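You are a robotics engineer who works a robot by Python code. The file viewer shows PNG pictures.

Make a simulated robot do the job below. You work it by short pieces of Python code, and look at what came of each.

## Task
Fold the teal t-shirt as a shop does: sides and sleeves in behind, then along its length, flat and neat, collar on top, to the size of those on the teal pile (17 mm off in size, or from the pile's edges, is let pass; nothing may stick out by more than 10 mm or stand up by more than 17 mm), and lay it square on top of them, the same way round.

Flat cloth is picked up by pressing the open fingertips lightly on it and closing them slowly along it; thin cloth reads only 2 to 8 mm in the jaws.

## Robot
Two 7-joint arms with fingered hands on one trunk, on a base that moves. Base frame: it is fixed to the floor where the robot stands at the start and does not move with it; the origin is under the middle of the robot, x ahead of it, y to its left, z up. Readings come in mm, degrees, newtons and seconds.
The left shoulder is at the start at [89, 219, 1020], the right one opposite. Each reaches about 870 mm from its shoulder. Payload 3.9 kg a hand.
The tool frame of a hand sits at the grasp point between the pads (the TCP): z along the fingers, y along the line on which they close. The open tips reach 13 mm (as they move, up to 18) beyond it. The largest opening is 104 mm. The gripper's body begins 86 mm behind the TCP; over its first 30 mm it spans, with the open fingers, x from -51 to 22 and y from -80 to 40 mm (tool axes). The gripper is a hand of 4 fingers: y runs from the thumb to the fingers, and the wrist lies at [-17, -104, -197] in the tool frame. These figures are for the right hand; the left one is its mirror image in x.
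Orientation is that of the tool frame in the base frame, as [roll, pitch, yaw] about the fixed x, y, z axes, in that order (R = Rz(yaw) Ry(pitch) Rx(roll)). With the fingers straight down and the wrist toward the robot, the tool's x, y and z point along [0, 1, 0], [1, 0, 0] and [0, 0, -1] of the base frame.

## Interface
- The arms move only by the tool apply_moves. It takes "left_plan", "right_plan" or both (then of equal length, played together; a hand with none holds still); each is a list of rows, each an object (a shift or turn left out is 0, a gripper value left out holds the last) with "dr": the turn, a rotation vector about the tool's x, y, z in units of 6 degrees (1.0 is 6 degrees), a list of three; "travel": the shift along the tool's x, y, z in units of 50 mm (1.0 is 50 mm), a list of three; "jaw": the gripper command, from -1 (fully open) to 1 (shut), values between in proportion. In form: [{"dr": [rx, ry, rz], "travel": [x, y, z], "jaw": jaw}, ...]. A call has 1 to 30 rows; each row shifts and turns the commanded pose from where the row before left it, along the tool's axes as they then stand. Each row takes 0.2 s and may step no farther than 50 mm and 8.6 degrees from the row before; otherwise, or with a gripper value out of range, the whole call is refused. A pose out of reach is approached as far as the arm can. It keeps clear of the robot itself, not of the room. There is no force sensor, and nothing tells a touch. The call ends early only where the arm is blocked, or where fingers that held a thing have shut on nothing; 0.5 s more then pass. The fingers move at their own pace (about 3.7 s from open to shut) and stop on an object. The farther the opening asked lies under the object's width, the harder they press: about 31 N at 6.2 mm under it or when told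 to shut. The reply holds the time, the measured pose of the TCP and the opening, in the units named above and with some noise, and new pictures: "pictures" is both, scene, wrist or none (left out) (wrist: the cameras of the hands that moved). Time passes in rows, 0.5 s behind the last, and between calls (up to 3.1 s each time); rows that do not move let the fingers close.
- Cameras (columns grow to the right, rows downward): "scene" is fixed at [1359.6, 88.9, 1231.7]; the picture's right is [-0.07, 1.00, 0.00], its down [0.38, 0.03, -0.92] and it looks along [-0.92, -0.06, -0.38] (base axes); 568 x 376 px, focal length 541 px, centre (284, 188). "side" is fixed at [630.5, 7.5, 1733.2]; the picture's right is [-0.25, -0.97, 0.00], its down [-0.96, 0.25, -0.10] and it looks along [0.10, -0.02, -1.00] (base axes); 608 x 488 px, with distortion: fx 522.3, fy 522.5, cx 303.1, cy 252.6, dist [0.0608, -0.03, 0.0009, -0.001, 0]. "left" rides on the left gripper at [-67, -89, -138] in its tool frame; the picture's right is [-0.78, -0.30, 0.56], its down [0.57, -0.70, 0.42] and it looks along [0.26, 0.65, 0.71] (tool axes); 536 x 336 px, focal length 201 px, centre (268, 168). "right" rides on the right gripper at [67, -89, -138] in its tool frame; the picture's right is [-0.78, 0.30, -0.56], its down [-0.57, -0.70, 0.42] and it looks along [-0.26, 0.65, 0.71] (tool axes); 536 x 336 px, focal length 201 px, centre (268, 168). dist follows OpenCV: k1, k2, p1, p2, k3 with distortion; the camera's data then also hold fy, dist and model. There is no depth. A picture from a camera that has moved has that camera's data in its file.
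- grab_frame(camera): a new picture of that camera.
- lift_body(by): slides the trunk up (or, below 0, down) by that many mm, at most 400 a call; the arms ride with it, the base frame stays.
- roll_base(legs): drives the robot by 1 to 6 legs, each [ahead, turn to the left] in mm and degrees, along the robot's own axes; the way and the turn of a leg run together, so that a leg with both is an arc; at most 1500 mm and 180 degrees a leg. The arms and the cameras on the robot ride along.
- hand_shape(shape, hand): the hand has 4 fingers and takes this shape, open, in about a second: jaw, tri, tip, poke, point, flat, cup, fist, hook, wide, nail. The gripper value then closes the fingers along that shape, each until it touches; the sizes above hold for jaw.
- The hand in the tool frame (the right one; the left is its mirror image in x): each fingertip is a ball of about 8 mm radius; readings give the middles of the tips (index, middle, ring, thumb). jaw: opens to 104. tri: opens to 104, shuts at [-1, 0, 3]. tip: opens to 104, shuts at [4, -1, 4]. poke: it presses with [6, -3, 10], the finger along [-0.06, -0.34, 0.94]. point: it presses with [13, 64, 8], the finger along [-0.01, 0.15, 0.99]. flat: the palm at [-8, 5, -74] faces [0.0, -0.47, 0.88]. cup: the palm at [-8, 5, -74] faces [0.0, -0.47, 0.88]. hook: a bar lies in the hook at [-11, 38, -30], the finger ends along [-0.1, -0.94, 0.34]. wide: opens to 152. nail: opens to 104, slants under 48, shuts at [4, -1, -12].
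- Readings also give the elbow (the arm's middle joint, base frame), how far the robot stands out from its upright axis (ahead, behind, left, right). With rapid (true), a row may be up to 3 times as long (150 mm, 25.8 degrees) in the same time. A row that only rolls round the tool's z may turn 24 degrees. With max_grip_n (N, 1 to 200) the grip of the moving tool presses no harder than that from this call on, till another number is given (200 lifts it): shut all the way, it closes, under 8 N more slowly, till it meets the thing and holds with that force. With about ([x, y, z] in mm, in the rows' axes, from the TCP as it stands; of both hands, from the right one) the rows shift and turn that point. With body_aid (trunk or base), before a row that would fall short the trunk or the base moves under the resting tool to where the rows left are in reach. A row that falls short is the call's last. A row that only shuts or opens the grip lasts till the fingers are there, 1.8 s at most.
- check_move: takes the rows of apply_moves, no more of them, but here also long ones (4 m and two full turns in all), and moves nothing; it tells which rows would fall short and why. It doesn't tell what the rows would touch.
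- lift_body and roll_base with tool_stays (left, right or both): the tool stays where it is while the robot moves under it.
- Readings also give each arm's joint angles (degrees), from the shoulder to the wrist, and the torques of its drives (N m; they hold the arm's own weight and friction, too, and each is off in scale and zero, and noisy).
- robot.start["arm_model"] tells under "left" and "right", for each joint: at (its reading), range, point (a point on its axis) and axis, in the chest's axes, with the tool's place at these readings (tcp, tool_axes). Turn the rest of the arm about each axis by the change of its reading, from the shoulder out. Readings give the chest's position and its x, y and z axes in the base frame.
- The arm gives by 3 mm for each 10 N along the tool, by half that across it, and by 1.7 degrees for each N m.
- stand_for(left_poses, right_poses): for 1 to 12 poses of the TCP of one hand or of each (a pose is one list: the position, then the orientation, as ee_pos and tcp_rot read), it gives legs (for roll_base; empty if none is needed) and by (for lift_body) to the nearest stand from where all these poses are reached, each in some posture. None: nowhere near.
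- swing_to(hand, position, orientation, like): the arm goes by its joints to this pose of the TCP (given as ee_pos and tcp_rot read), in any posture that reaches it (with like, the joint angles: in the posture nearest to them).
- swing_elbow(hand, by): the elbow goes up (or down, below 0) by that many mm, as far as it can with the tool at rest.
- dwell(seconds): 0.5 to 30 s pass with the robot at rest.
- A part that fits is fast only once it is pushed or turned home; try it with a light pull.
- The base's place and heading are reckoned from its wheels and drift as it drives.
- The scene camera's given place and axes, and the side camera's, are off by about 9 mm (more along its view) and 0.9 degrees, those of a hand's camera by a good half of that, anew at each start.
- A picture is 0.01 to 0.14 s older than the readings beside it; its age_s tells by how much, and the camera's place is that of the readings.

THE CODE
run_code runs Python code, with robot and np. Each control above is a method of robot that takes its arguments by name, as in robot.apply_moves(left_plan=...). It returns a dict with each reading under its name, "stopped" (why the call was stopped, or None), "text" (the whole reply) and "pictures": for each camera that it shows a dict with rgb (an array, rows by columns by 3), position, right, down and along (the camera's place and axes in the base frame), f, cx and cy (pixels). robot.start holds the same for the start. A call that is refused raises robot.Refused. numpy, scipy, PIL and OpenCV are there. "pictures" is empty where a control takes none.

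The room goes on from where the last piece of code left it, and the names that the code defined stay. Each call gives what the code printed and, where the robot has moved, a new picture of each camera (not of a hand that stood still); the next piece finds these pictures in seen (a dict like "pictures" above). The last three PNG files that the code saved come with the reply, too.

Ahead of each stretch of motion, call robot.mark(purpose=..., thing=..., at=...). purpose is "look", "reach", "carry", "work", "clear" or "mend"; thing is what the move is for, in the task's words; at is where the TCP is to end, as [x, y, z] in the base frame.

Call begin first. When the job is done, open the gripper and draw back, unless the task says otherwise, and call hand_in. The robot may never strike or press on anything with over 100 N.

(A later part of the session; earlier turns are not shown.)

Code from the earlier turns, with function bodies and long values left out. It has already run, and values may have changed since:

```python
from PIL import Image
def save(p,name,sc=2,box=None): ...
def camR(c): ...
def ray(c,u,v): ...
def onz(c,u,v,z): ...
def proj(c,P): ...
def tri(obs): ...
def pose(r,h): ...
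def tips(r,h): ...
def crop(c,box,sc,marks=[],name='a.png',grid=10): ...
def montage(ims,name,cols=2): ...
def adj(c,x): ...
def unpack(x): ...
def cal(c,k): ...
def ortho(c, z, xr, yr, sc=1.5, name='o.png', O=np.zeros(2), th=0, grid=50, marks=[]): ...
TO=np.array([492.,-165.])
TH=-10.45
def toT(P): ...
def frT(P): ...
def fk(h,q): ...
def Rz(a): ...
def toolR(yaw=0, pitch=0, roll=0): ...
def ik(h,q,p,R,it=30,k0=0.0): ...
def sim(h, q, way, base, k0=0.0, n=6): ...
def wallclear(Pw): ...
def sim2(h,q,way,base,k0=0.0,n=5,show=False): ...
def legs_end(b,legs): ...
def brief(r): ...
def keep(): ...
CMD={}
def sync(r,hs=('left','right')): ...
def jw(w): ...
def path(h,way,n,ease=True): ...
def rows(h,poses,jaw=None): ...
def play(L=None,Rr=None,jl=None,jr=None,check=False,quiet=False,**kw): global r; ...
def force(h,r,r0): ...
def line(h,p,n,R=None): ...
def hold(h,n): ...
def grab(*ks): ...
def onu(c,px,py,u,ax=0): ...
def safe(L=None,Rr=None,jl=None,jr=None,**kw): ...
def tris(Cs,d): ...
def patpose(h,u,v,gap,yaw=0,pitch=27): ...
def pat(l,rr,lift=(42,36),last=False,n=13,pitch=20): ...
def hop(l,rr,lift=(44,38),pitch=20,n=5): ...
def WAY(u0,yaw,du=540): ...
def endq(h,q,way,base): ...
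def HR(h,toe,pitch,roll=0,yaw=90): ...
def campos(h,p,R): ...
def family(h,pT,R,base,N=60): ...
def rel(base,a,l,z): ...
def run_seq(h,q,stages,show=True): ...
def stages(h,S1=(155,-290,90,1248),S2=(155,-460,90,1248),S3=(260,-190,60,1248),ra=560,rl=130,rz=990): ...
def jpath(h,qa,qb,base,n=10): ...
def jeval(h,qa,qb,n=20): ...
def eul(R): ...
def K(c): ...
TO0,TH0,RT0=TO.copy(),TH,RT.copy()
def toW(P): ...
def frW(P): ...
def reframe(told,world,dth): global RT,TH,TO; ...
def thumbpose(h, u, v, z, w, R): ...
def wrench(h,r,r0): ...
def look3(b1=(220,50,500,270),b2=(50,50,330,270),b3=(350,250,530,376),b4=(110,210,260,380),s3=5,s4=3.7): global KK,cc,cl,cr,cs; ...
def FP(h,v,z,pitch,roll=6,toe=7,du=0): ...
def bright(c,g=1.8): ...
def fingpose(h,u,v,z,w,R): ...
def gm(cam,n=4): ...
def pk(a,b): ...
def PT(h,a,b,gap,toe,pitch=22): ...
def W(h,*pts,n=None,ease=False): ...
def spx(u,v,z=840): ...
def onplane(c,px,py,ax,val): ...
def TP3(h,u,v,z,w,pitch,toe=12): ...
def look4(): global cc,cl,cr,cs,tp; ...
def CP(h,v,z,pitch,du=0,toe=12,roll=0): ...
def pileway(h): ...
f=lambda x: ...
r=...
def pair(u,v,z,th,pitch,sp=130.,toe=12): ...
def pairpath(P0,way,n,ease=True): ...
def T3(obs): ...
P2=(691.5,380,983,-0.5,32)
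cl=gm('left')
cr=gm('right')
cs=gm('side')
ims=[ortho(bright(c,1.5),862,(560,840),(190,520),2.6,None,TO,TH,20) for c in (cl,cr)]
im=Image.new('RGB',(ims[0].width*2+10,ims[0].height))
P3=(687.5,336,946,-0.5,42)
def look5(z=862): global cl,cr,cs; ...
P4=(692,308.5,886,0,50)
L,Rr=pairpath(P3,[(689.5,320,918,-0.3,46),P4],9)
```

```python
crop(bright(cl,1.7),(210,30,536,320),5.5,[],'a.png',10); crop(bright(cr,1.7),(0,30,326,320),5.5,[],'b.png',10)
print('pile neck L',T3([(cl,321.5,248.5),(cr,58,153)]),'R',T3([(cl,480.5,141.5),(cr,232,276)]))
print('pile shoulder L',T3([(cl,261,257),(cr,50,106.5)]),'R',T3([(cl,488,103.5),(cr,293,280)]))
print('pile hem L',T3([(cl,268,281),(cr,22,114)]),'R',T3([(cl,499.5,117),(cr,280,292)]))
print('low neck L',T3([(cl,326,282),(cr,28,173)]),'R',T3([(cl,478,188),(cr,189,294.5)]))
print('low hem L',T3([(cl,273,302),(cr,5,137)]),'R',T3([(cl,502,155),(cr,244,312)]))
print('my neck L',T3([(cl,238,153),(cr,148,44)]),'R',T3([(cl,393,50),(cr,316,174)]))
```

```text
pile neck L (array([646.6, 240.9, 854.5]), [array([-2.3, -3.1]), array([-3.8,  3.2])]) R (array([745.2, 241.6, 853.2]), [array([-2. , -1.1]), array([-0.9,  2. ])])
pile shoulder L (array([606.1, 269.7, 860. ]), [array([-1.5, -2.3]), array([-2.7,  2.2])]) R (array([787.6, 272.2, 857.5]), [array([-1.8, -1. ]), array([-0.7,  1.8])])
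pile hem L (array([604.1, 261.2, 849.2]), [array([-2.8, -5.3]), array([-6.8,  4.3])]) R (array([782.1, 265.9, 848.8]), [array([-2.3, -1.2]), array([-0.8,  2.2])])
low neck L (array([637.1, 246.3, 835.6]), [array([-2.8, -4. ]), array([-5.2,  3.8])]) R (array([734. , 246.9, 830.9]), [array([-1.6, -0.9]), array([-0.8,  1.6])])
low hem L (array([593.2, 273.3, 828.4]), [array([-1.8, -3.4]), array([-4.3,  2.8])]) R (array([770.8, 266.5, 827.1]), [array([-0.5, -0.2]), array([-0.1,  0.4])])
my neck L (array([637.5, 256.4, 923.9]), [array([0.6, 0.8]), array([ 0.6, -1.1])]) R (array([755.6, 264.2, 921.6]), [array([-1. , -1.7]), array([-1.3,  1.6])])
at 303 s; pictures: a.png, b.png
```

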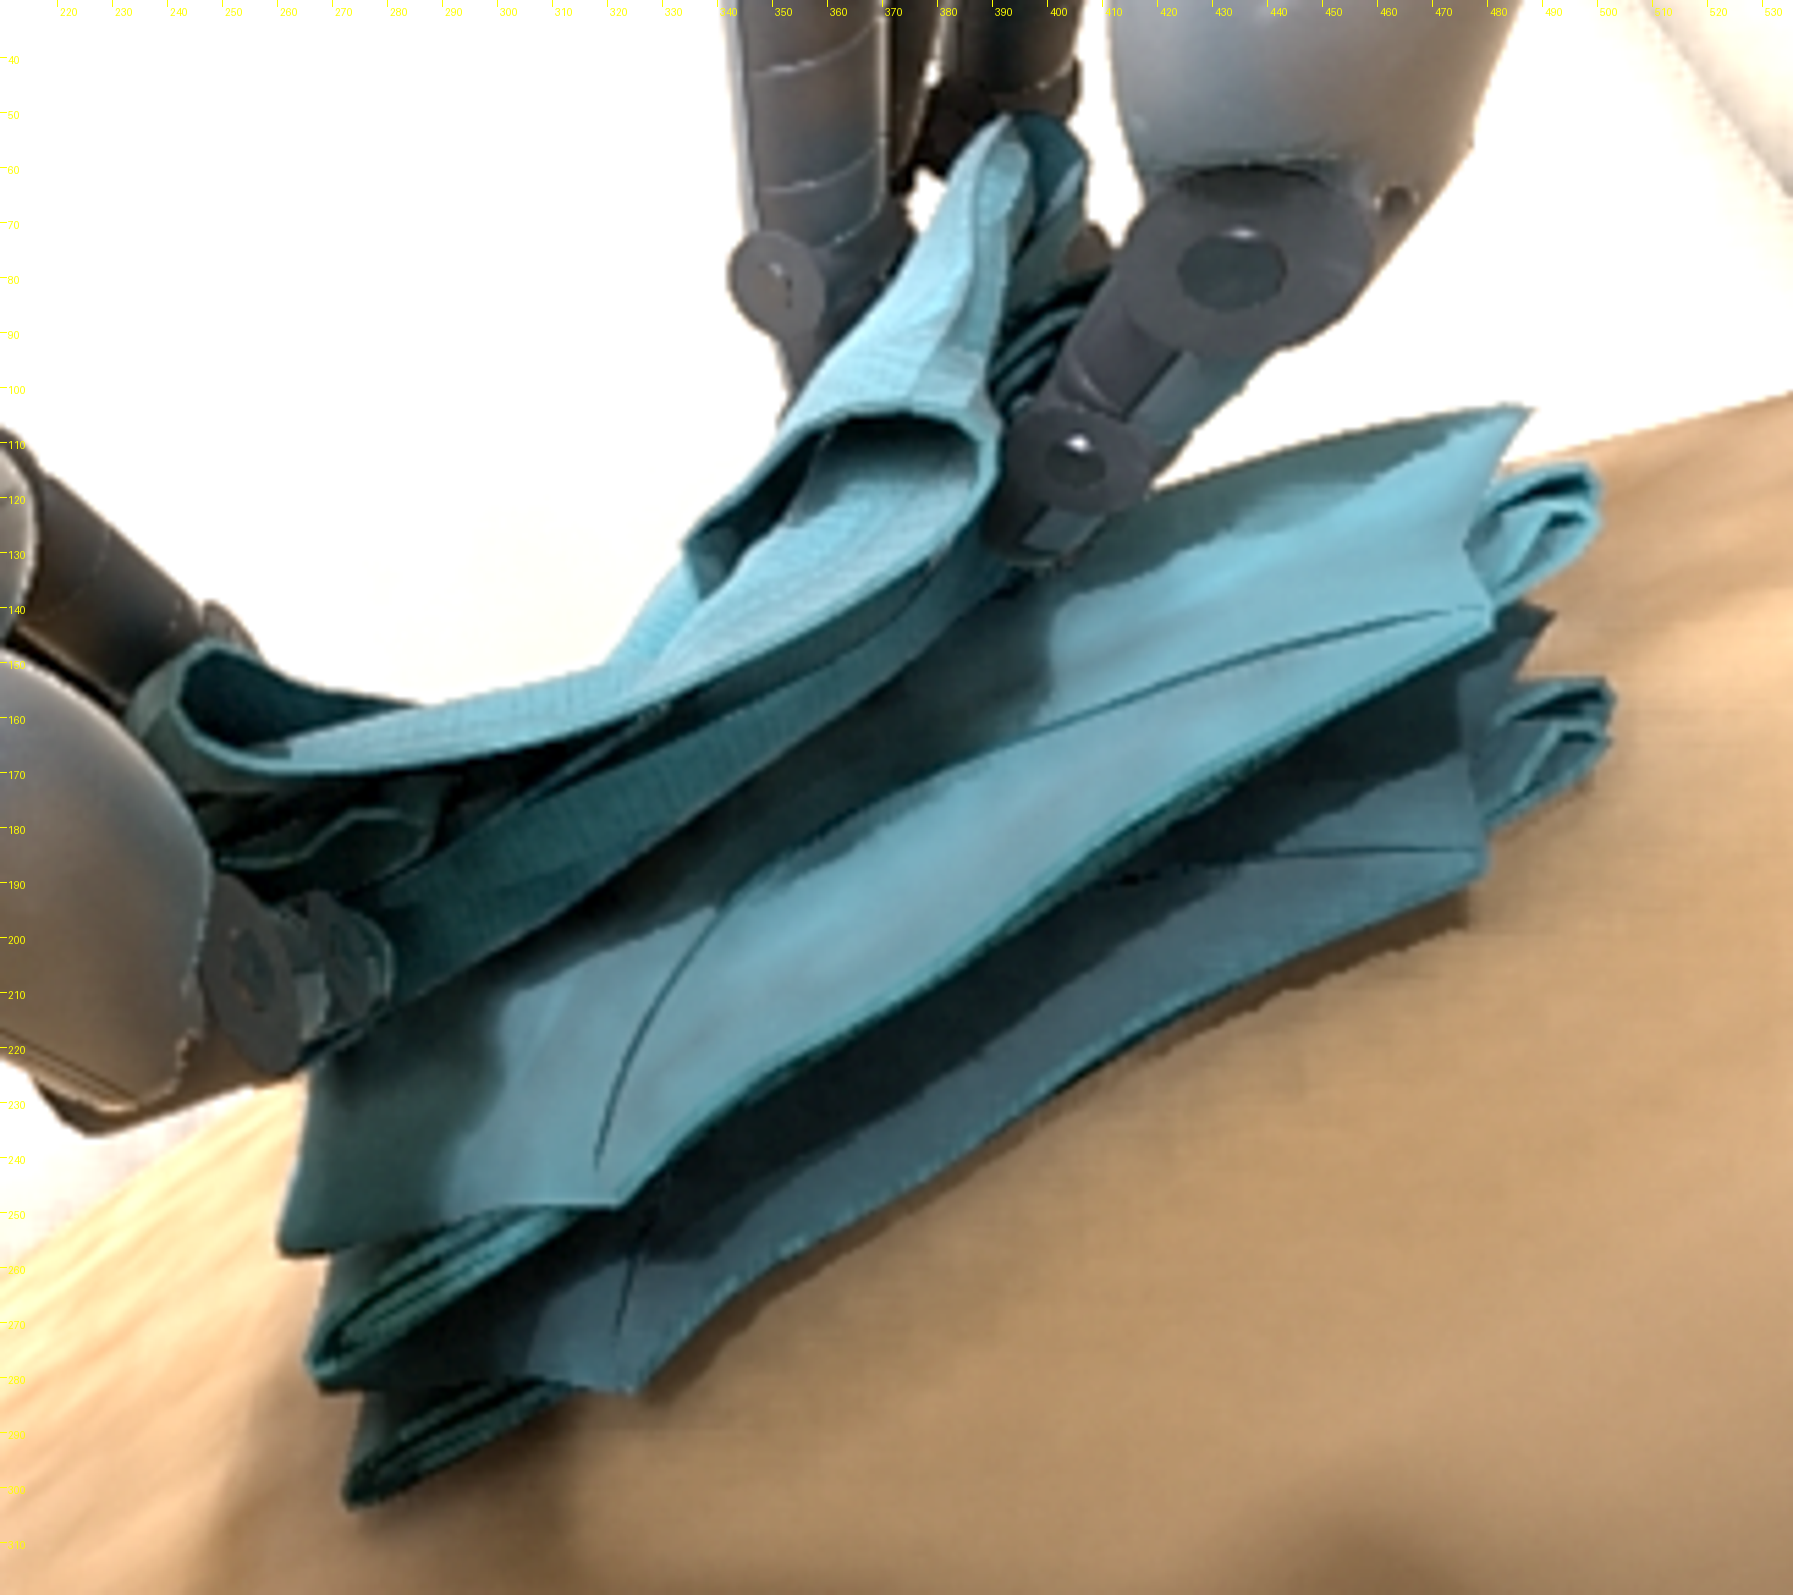

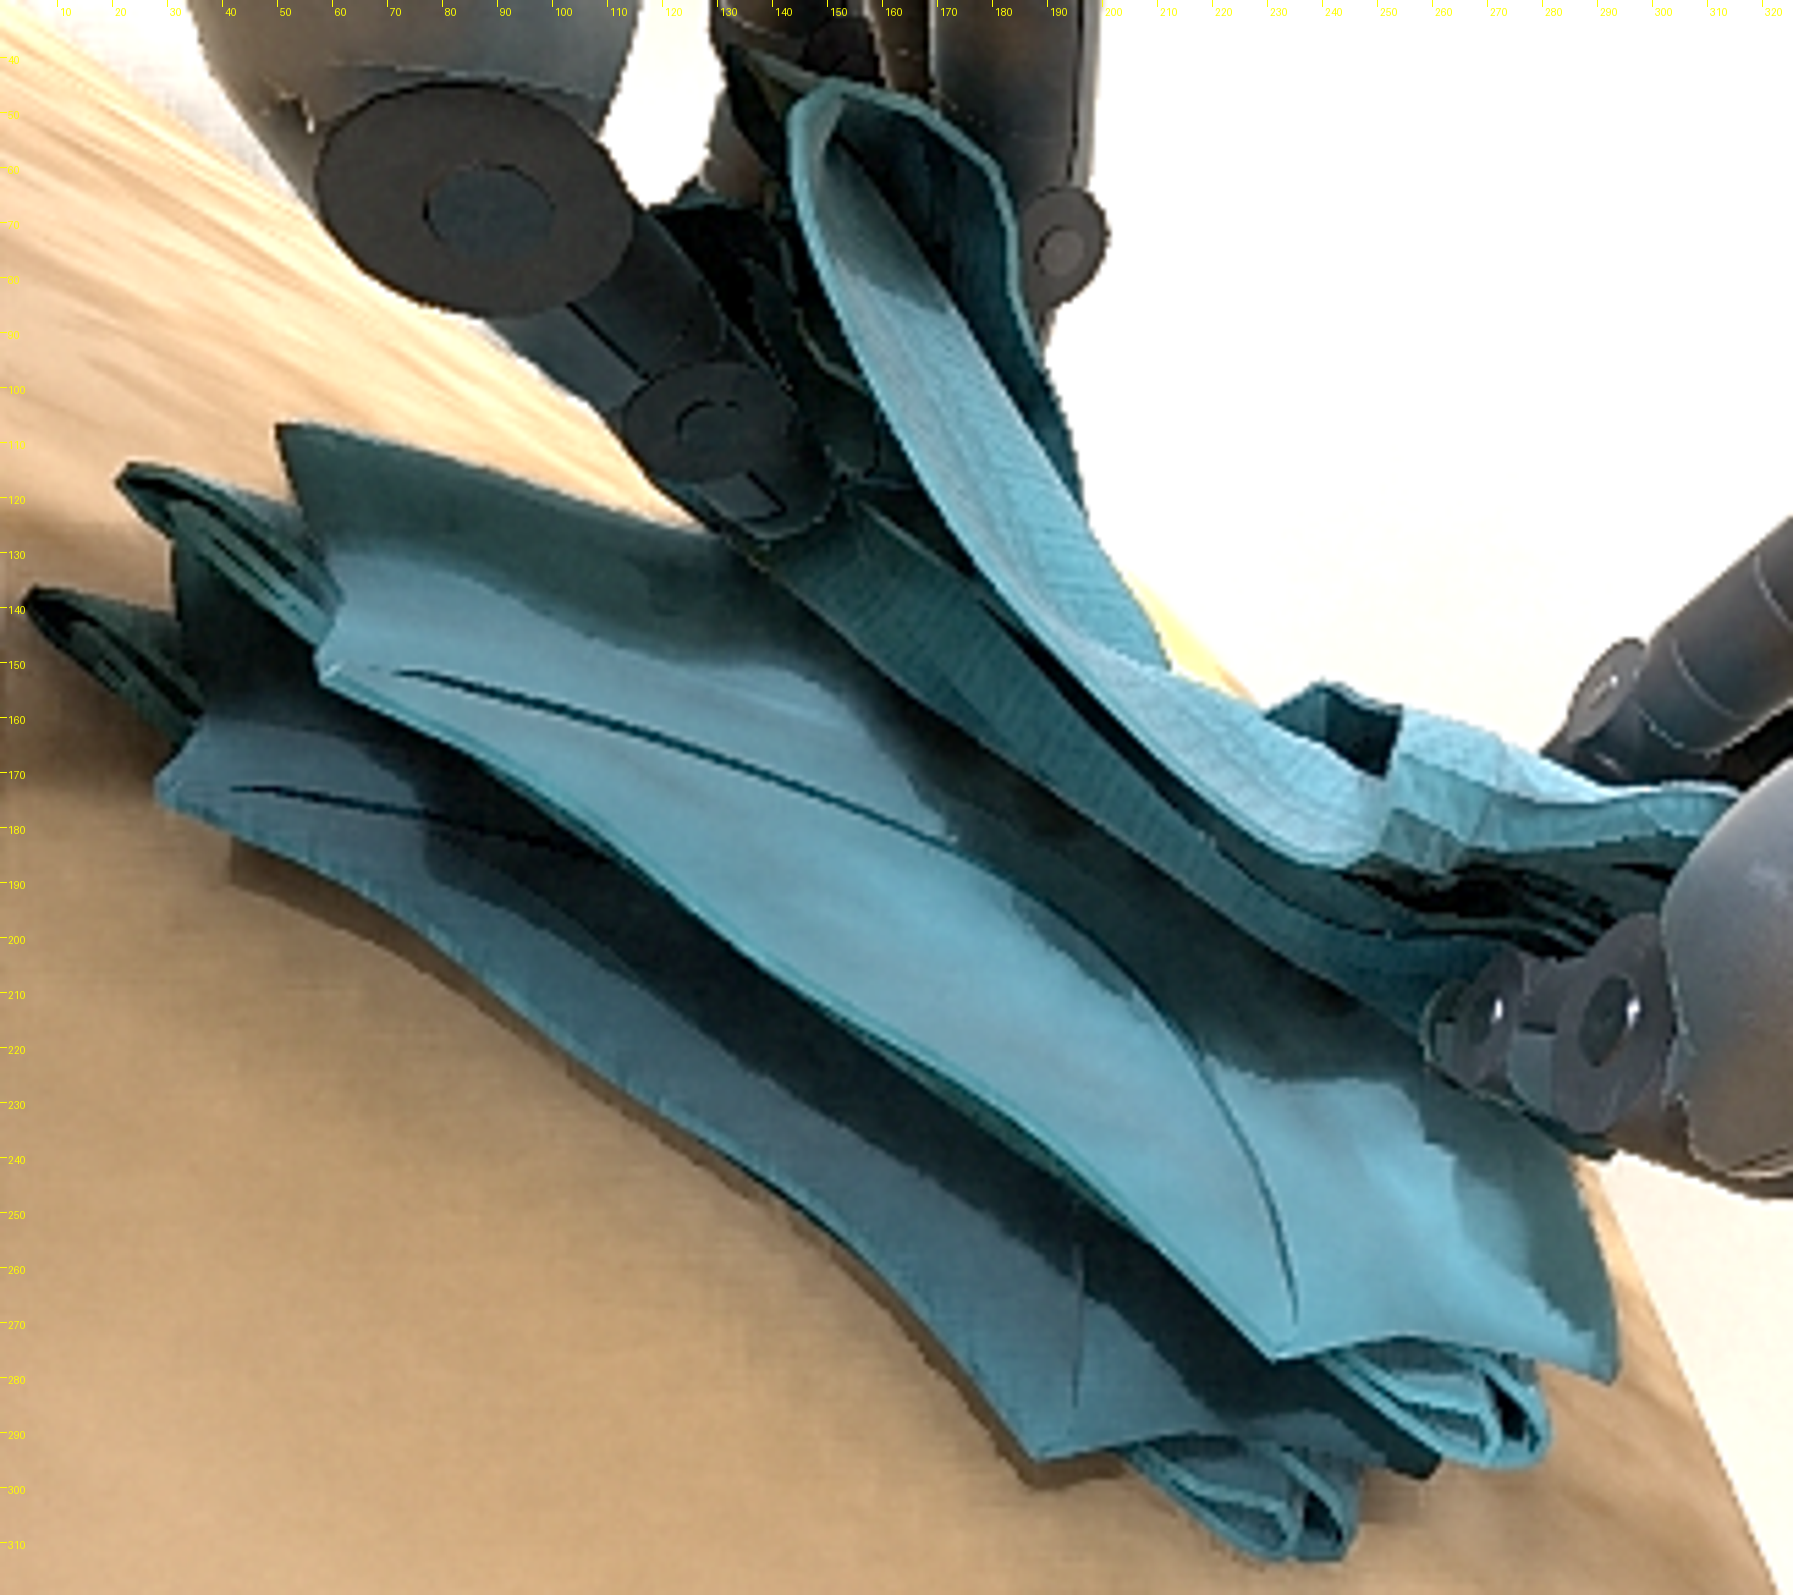

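```python
P5=(692,309,893.5,0,50)
L,Rr=pairpath(P4,[P5],8)
robot.mark(purpose='clear',thing='teal t-shirt',at=[float(x) for x in frT(Rr[-1][0])])
safe(L,Rr,jw(38),jw(38))
print(toT(tips(r,'left')),toT(tips(r,'right')))
look5()
```

```text
t 306.0 stopped None
left T [626.9 308.6 895.4] rot [130.0, 0.3, 156.6] w 39.2 elbow [ 262.4  205.6 1068.2] q [50.6, 16.4, -94.5, 75.8, -26.2, -100.2, 120.4]
right T [754.9 309.6 896.1] rot [129.9, -0.2, -179.4] w 39.2 elbow [ 775.8 -203.8 1113. ] q [40.1, 51.6, -72.4, 82.8, 56.9, 26.7, 6.7]
base T [ 295.4 -189.4] 56.150000000000006 chest [744.3, -398.4, 1247.1]
left err [-0.1 -0.4  1.9] ang [-0.  -0.2 -0.3] w 39.2 tq [9.26, 0.34, 4.13, 2.59, 0.11, -0.03, -0.18]
right err [-2.1  0.6  2.6] ang [-0.1  0.2  0.1] w 39.2 tq [9.73, 6.64, 4.48, 0.0, -0.72, 0.07, 0.02]
[[640.2 326.7 913.4]
 [620.2 331.4 913.7]
 [599.3 332.6 914.7]
 [623.9 292.4 870.3]] [[741.5 328.  914. ]
 [762.  332.1 914.4]
 [782.  334.6 916.4]
 [758.4 293.8 870.4]]
at 306 s; pictures: scene, right, left, side, b.png, c.png, a.png
```

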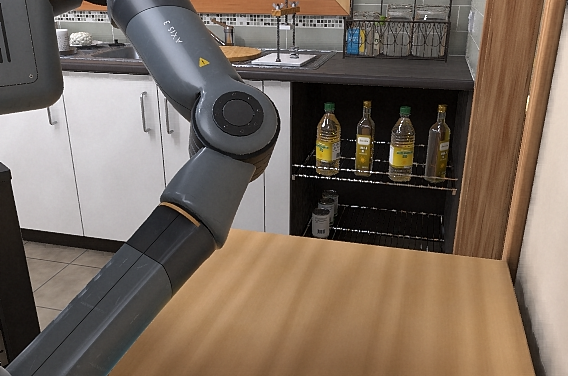

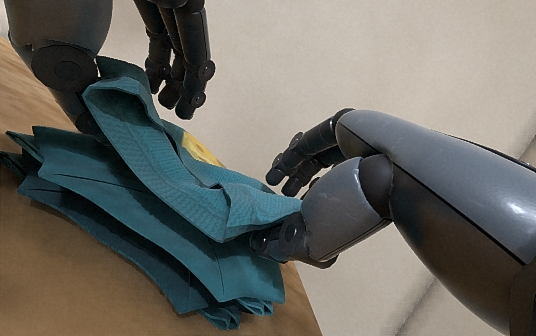

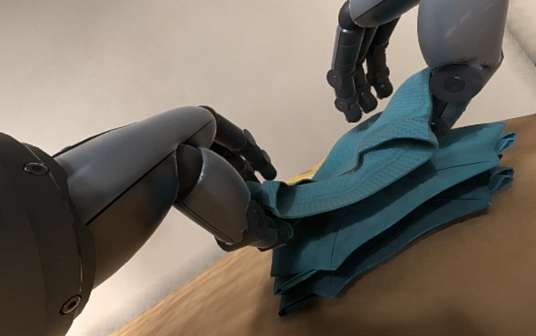

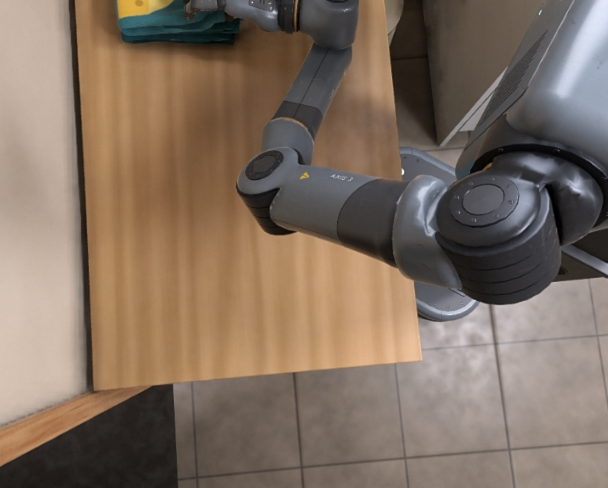

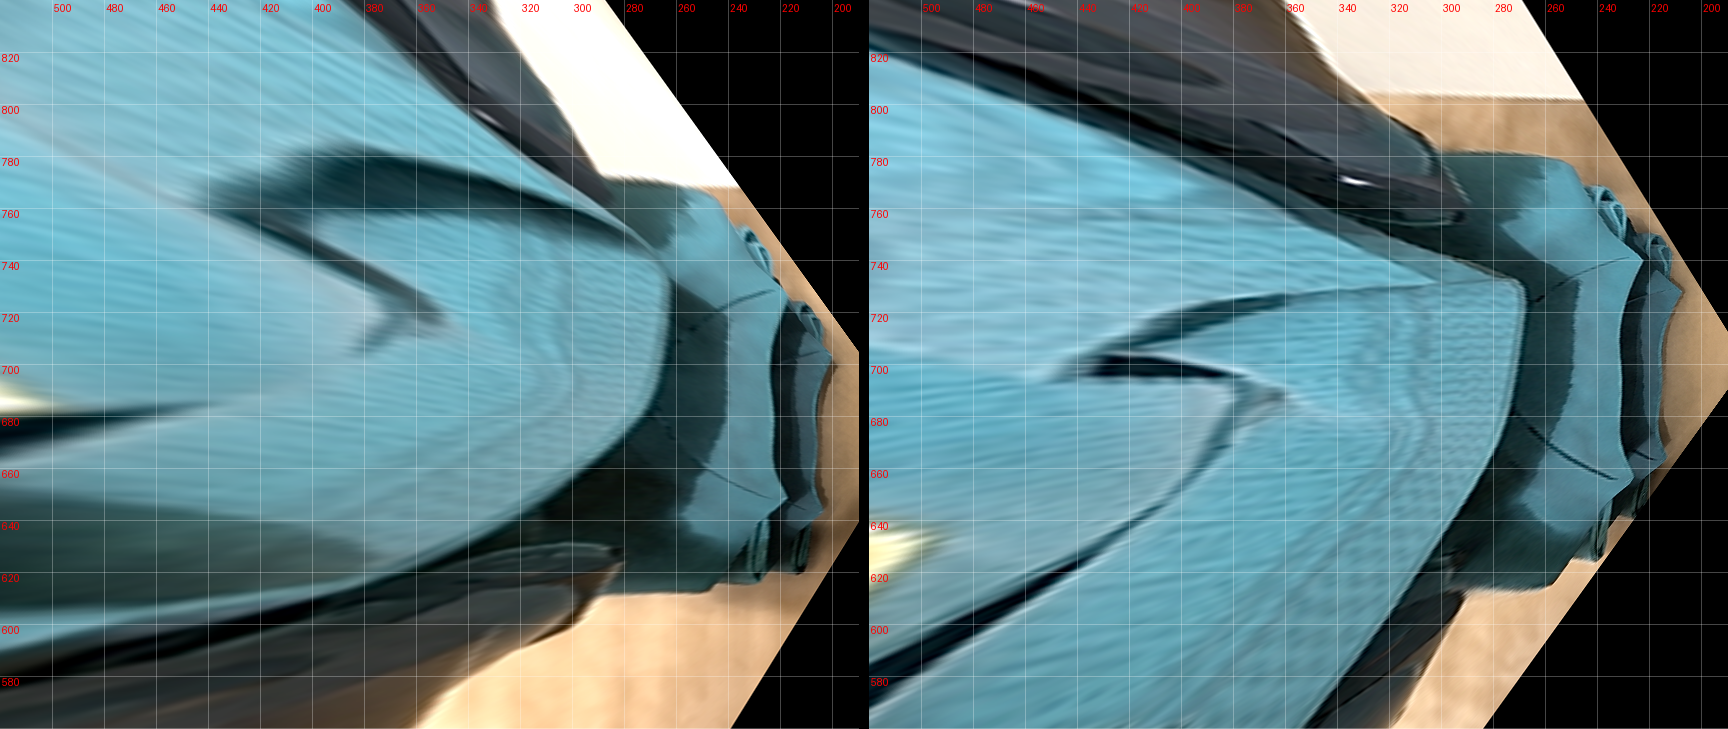

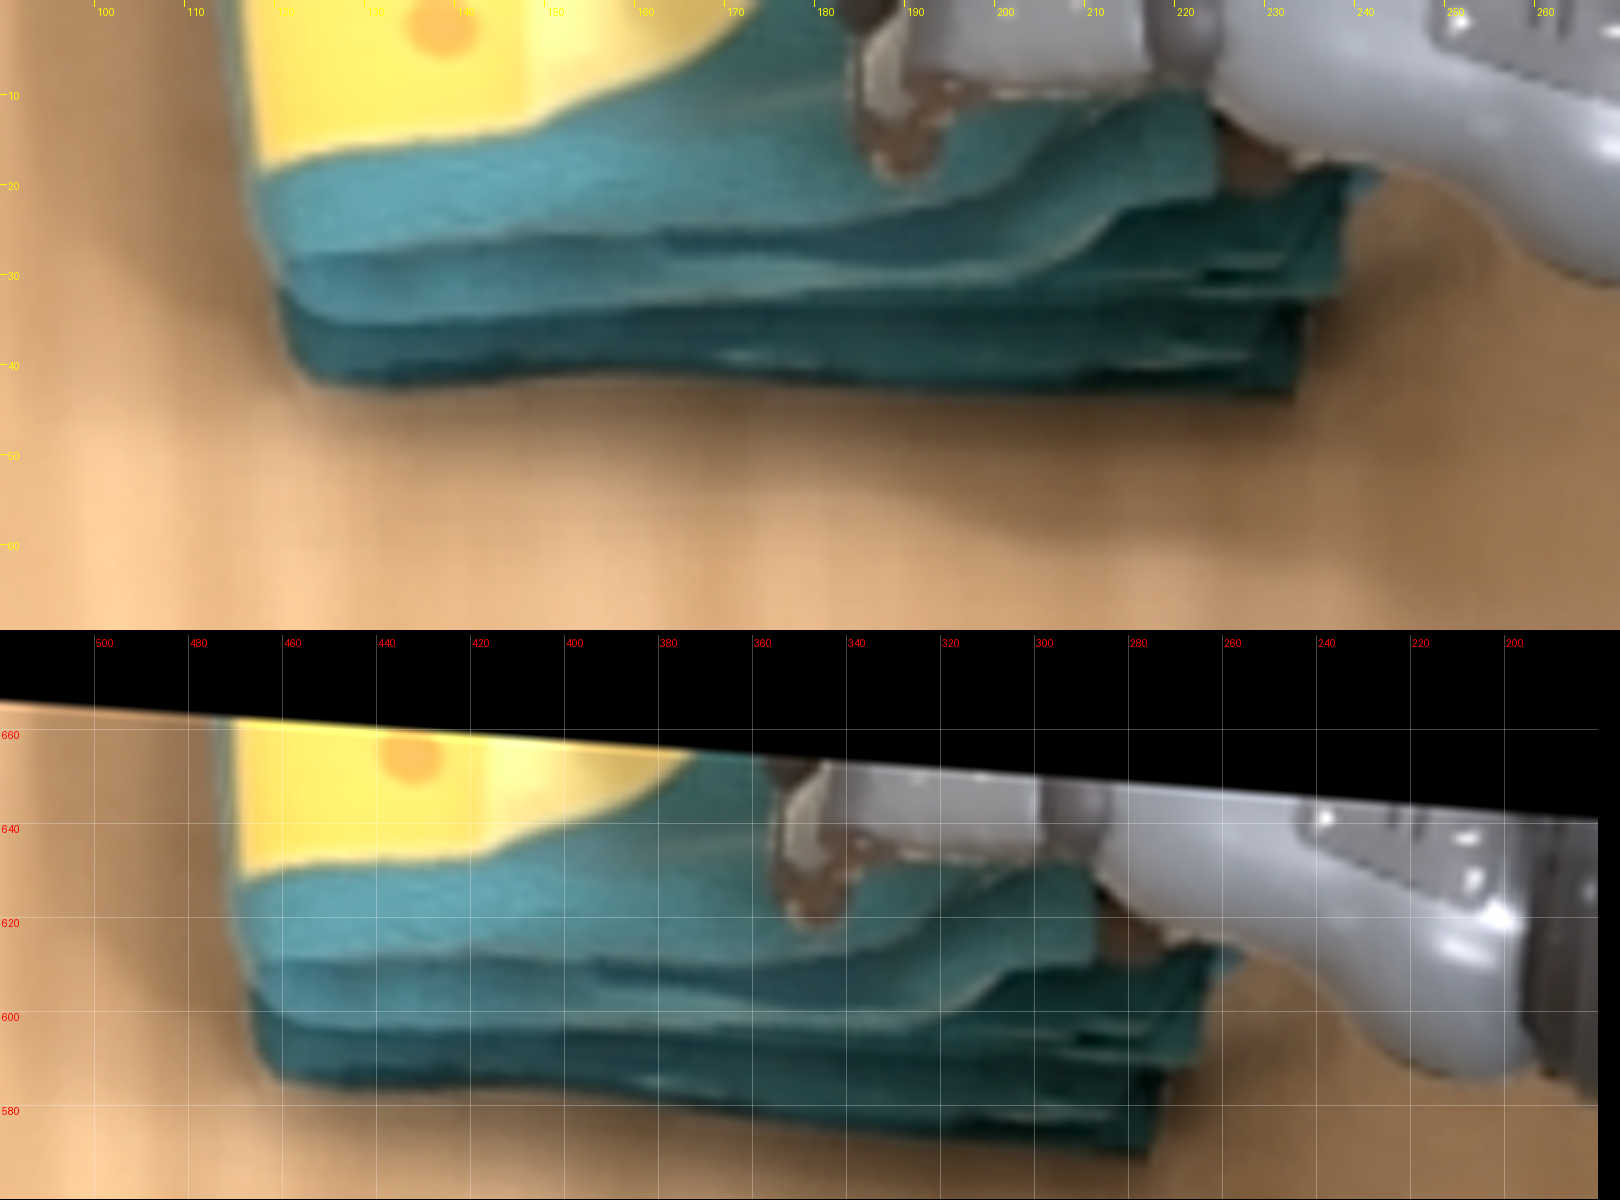

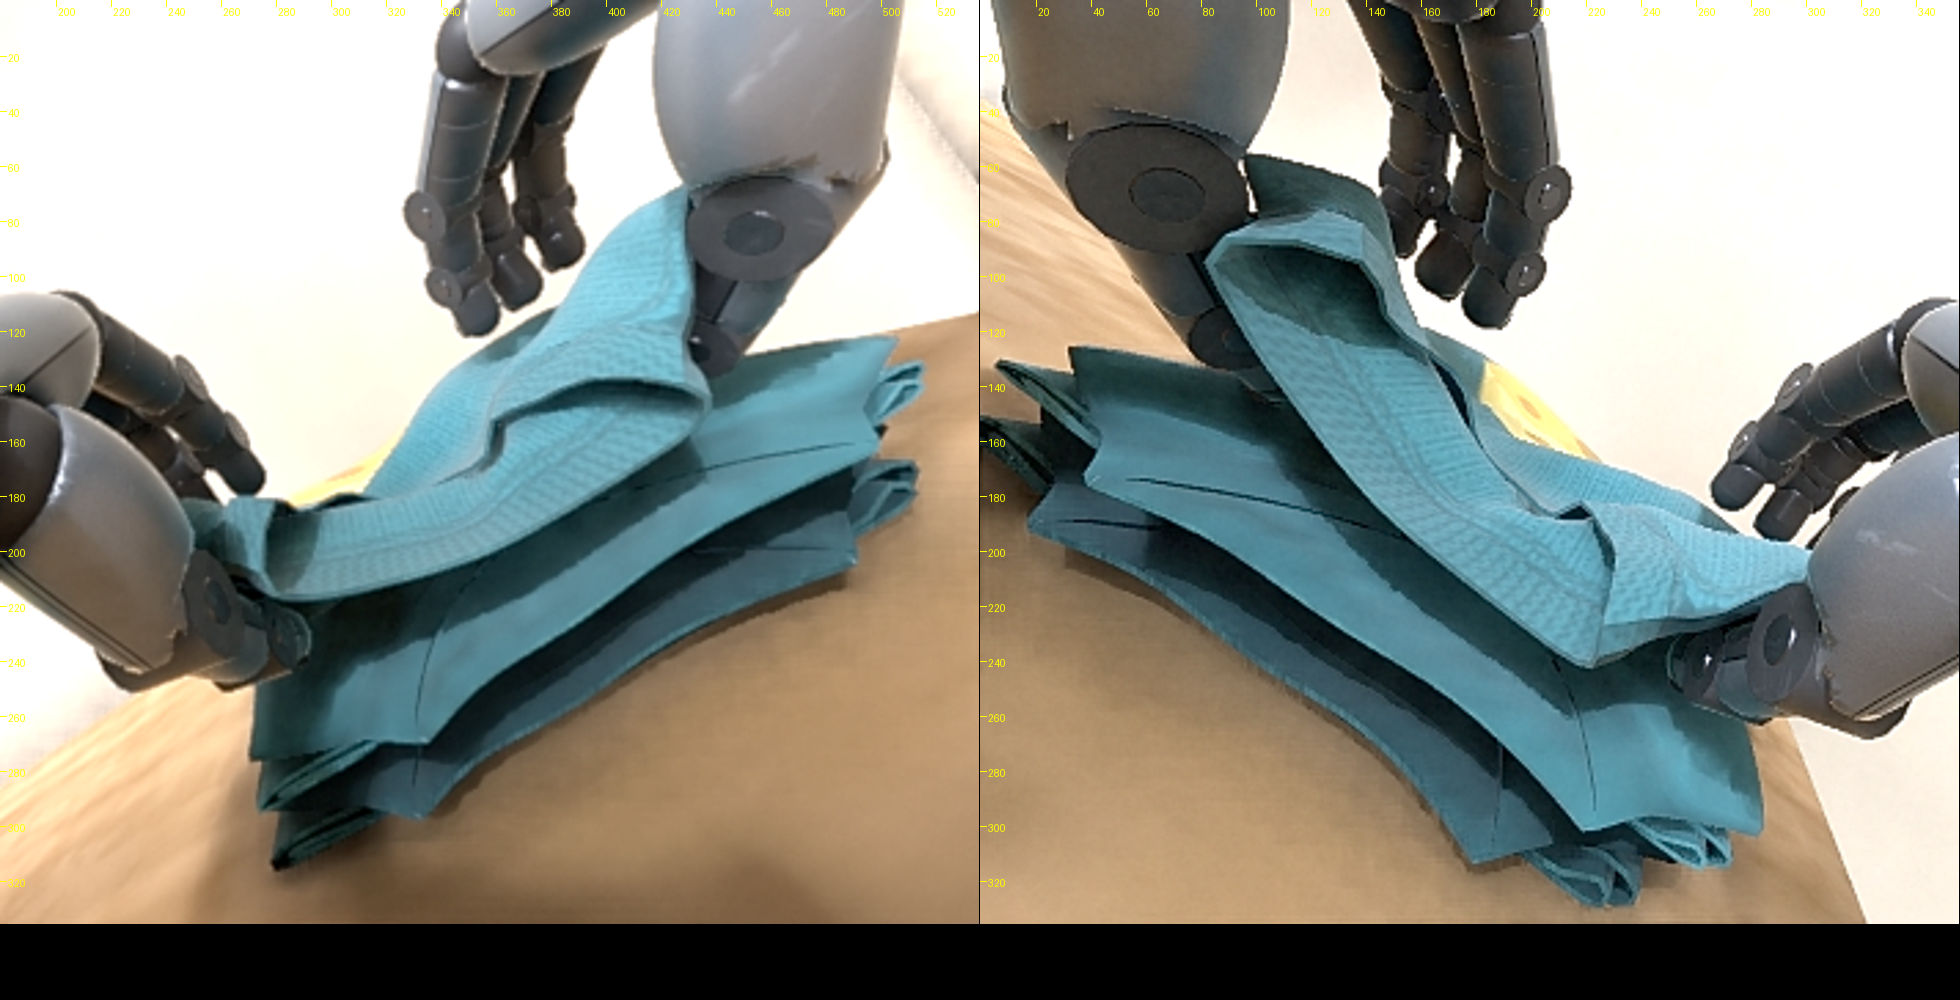

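```python
def thumbpose(h,u,v,z,pitch,toe=12,w=39.):
    R=HR(h,toe,pitch,0); return (np.array([u,v,z])-R@np.array([0,-(w/2+8),2.5]),R)
print(thumbpose('left',624,292.5,870.3,50)[0],CMD['left'][0],thumbpose('right',758.4,293.8,870.4,50)[0],CMD['right'][0])
L=path('left',[(*thumbpose('left',624,293,878,48.5),0.14),(*thumbpose('left',623,284,880,47),0.3),(*thumbpose('left',619,250,879,46),0.7),(*thumbpose('left',616,224,880,45),1)],13)
Rr=path('right',[(*thumbpose('right',760,294,878,48.5),0.14),(*thumbpose('right',761,285,880,47),0.3),(*thumbpose('right',766,251,879,46),0.7),(*thumbpose('right',770,225,880,45),1)],13)
robot.mark(purpose='clear',thing='teal t-shirt',at=[float(x) for x in frT(Rr[-1][0])])
safe(L,Rr)
print(toT(tips(r,'left')),toT(tips(r,'right')))
look5()
```

```text
[627.3 307.9 893. ] [627.  309.  893.5] [755.1 309.2 893.1] [757.  309.  893.5]
t 309.0 stopped None
left T [619.5 241.  900.7] rot [134.8, 0.2, 156.4] w 39.6 elbow [ 263.   192.4 1056. ] q [48.0, 14.1, -94.1, 84.3, -25.7, -107.5, 116.3]
right T [766.6 242.4 900.7] rot [134.9, 0.2, -179.5] w 40.0 elbow [ 789.6 -266.2 1140. ] q [33.2, 64.0, -68.3, 96.9, 57.2, 21.6, 5.0]
base T [ 295.4 -189.4] 56.150000000000006 chest [745.6, -398.1, 1248.3]
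left err [-0.2 -0.3 -0.5] ang [-0.2 -0.2 -0. ] w 39.6 tq [11.31, -0.23, 5.85, 3.91, -1.19, -0.41, 0.06]
right err [ 0.3  0.1 -0.5] ang [-0.1 -0.2 -0.1] w 40.0 tq [10.67, 7.26, 6.57, 2.17, -0.96, 1.19, 0.23]
[[633.2 260.5 916.9]
 [613.2 265.2 917.2]
 [592.3 266.6 918.5]
 [616.2 224.1 878.7]] [[752.7 262.2 916.6]
 [773.2 266.3 917.2]
 [793.2 269.  919.5]
 [770.6 224.9 878.5]]
at 309 s; pictures: scene, right, left, side, b.png, c.png, a.png
```

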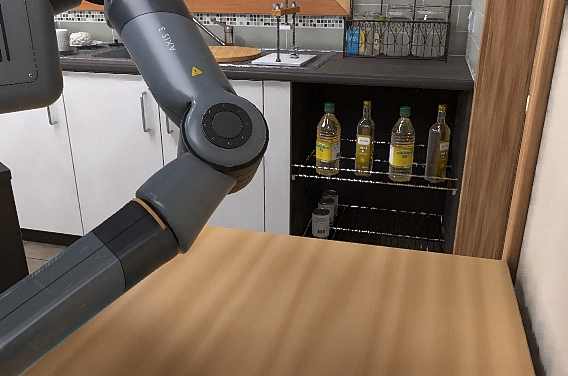

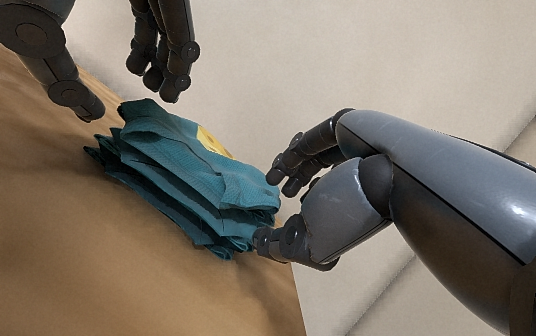

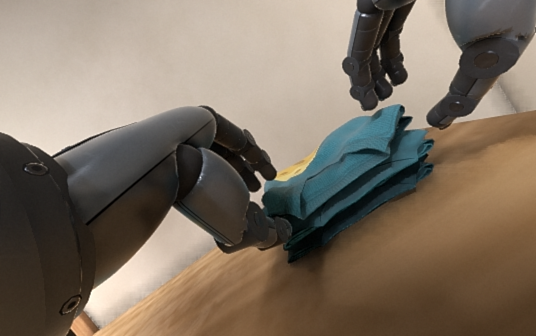

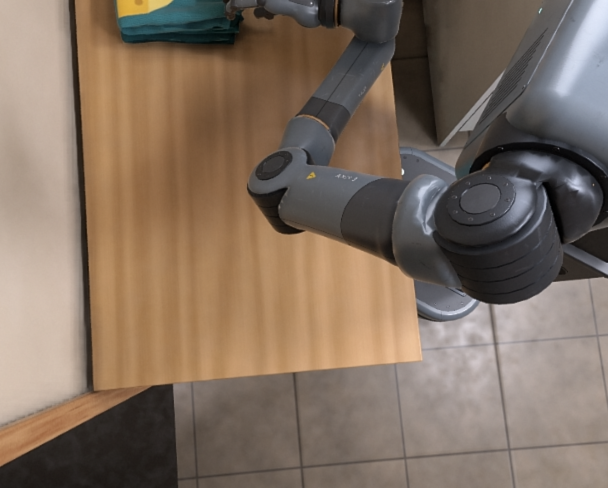

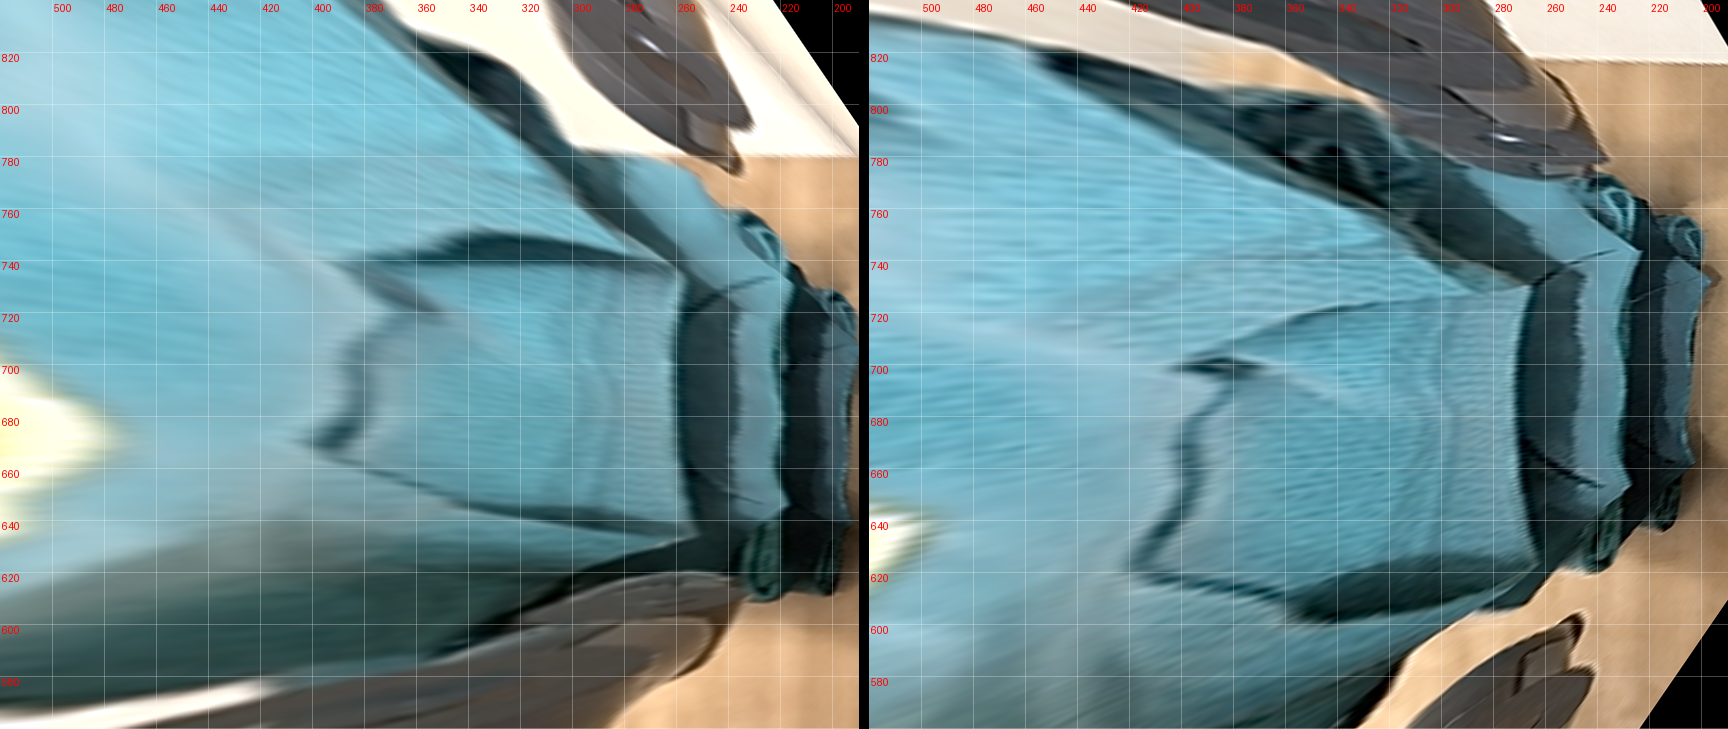

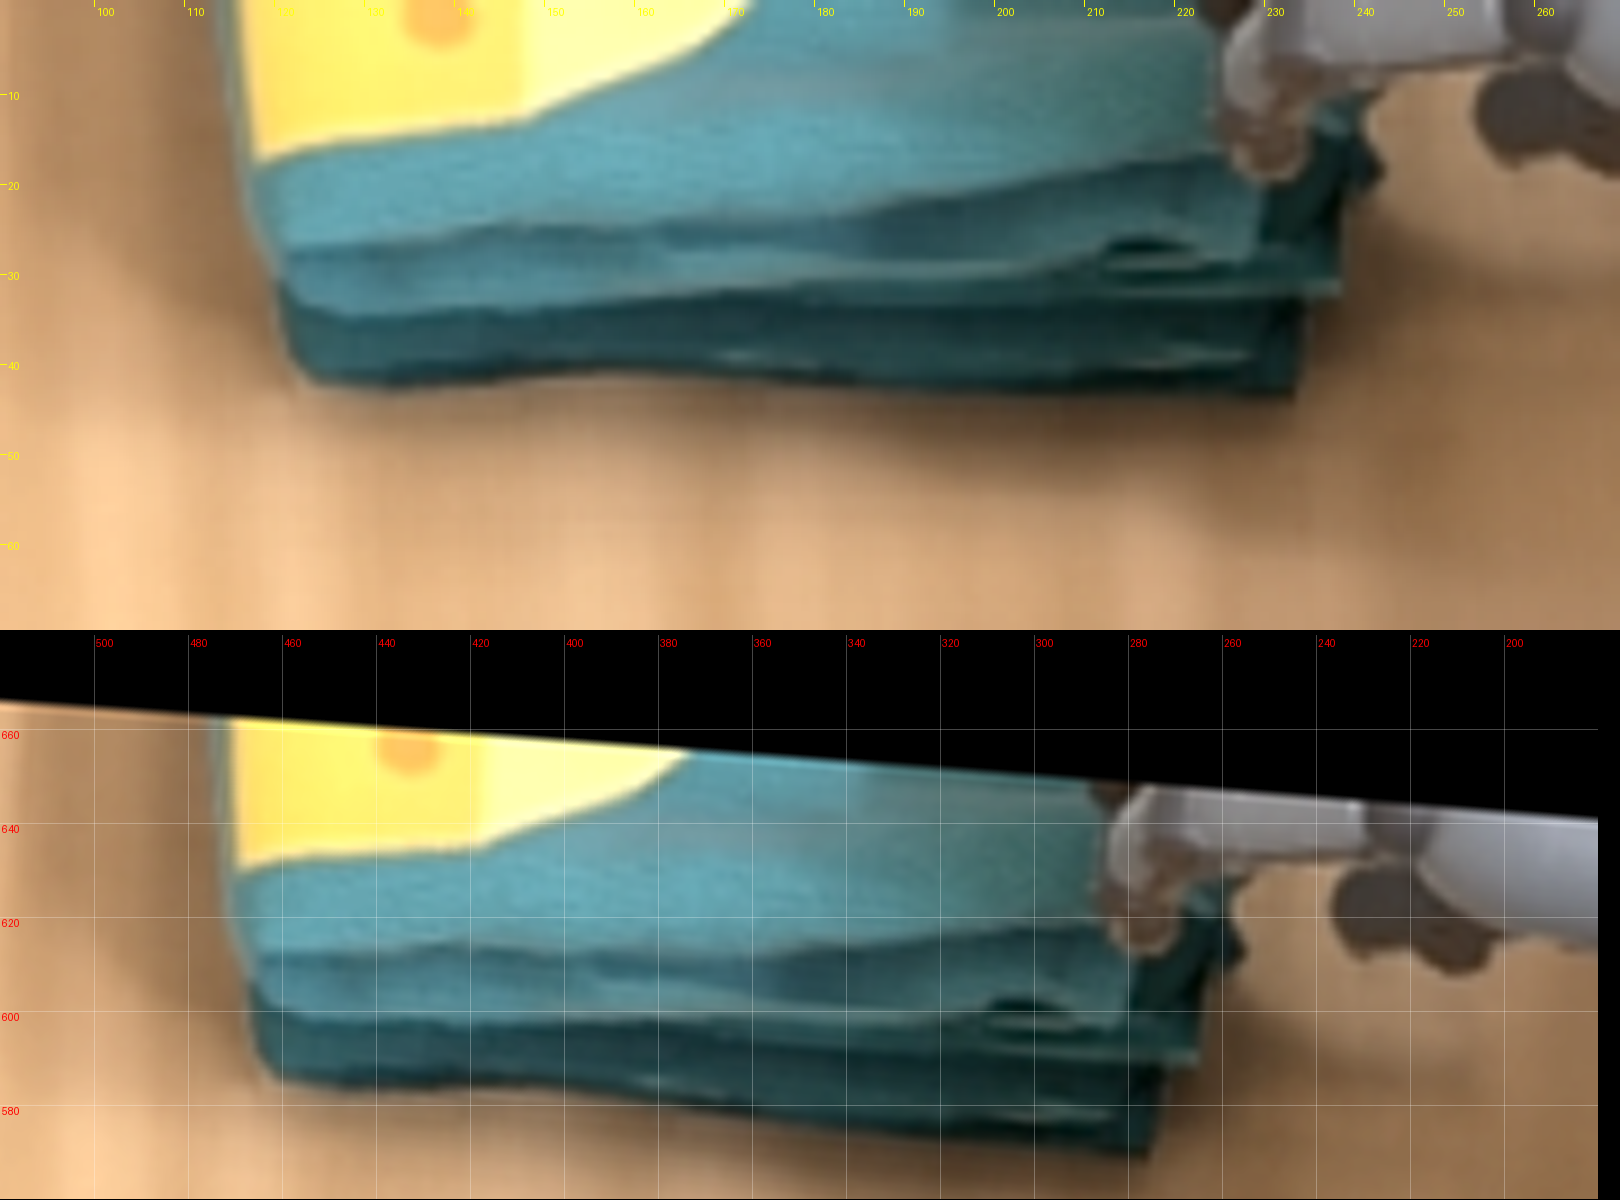

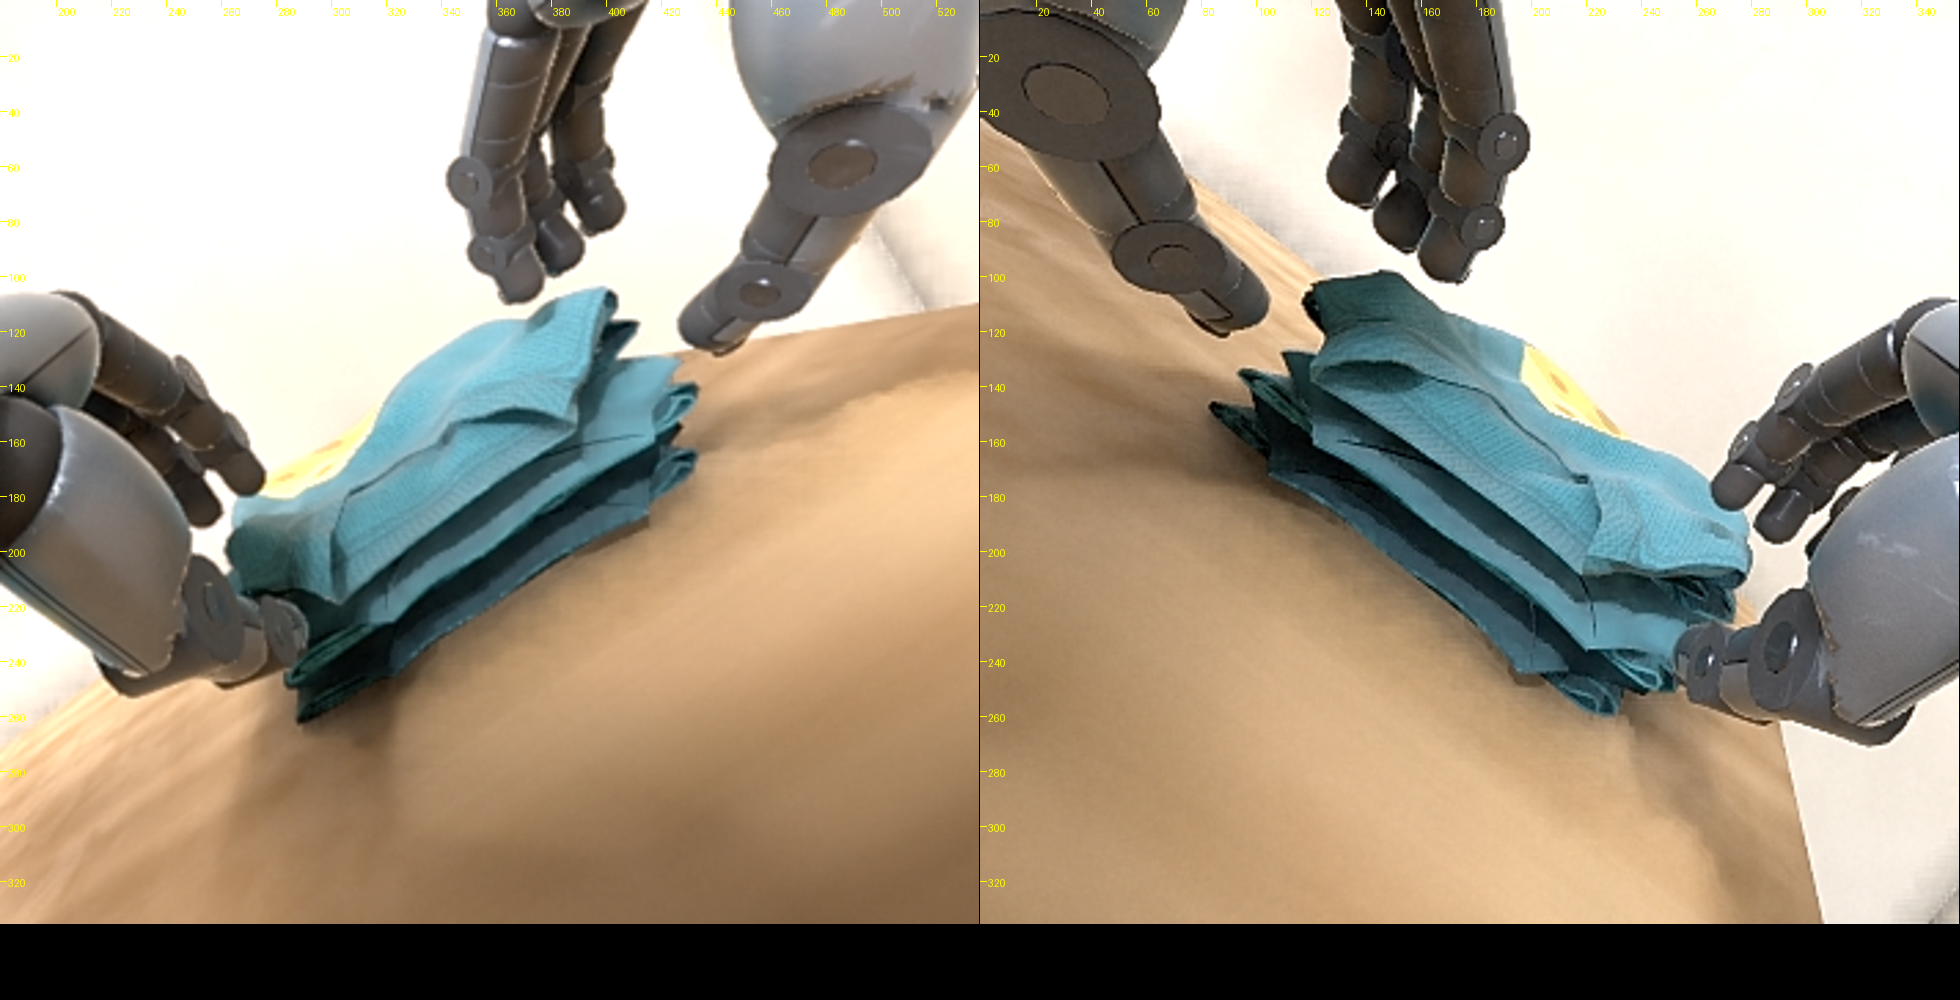

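```python
cl=gm('left',8); cr=gm('right',8)
crop(bright(cl,1.6),(250,90,450,270),9,[],'a.png',10); crop(bright(cr,1.6),(75,85,295,270),8.5,[],'b.png',10)
print(toT(cl['position']),toT(cr['position']))
```

```text
[648.6  64.5 930.1] [729.3  78.7 931. ]
at 309 s; pictures: a.png, b.png
```

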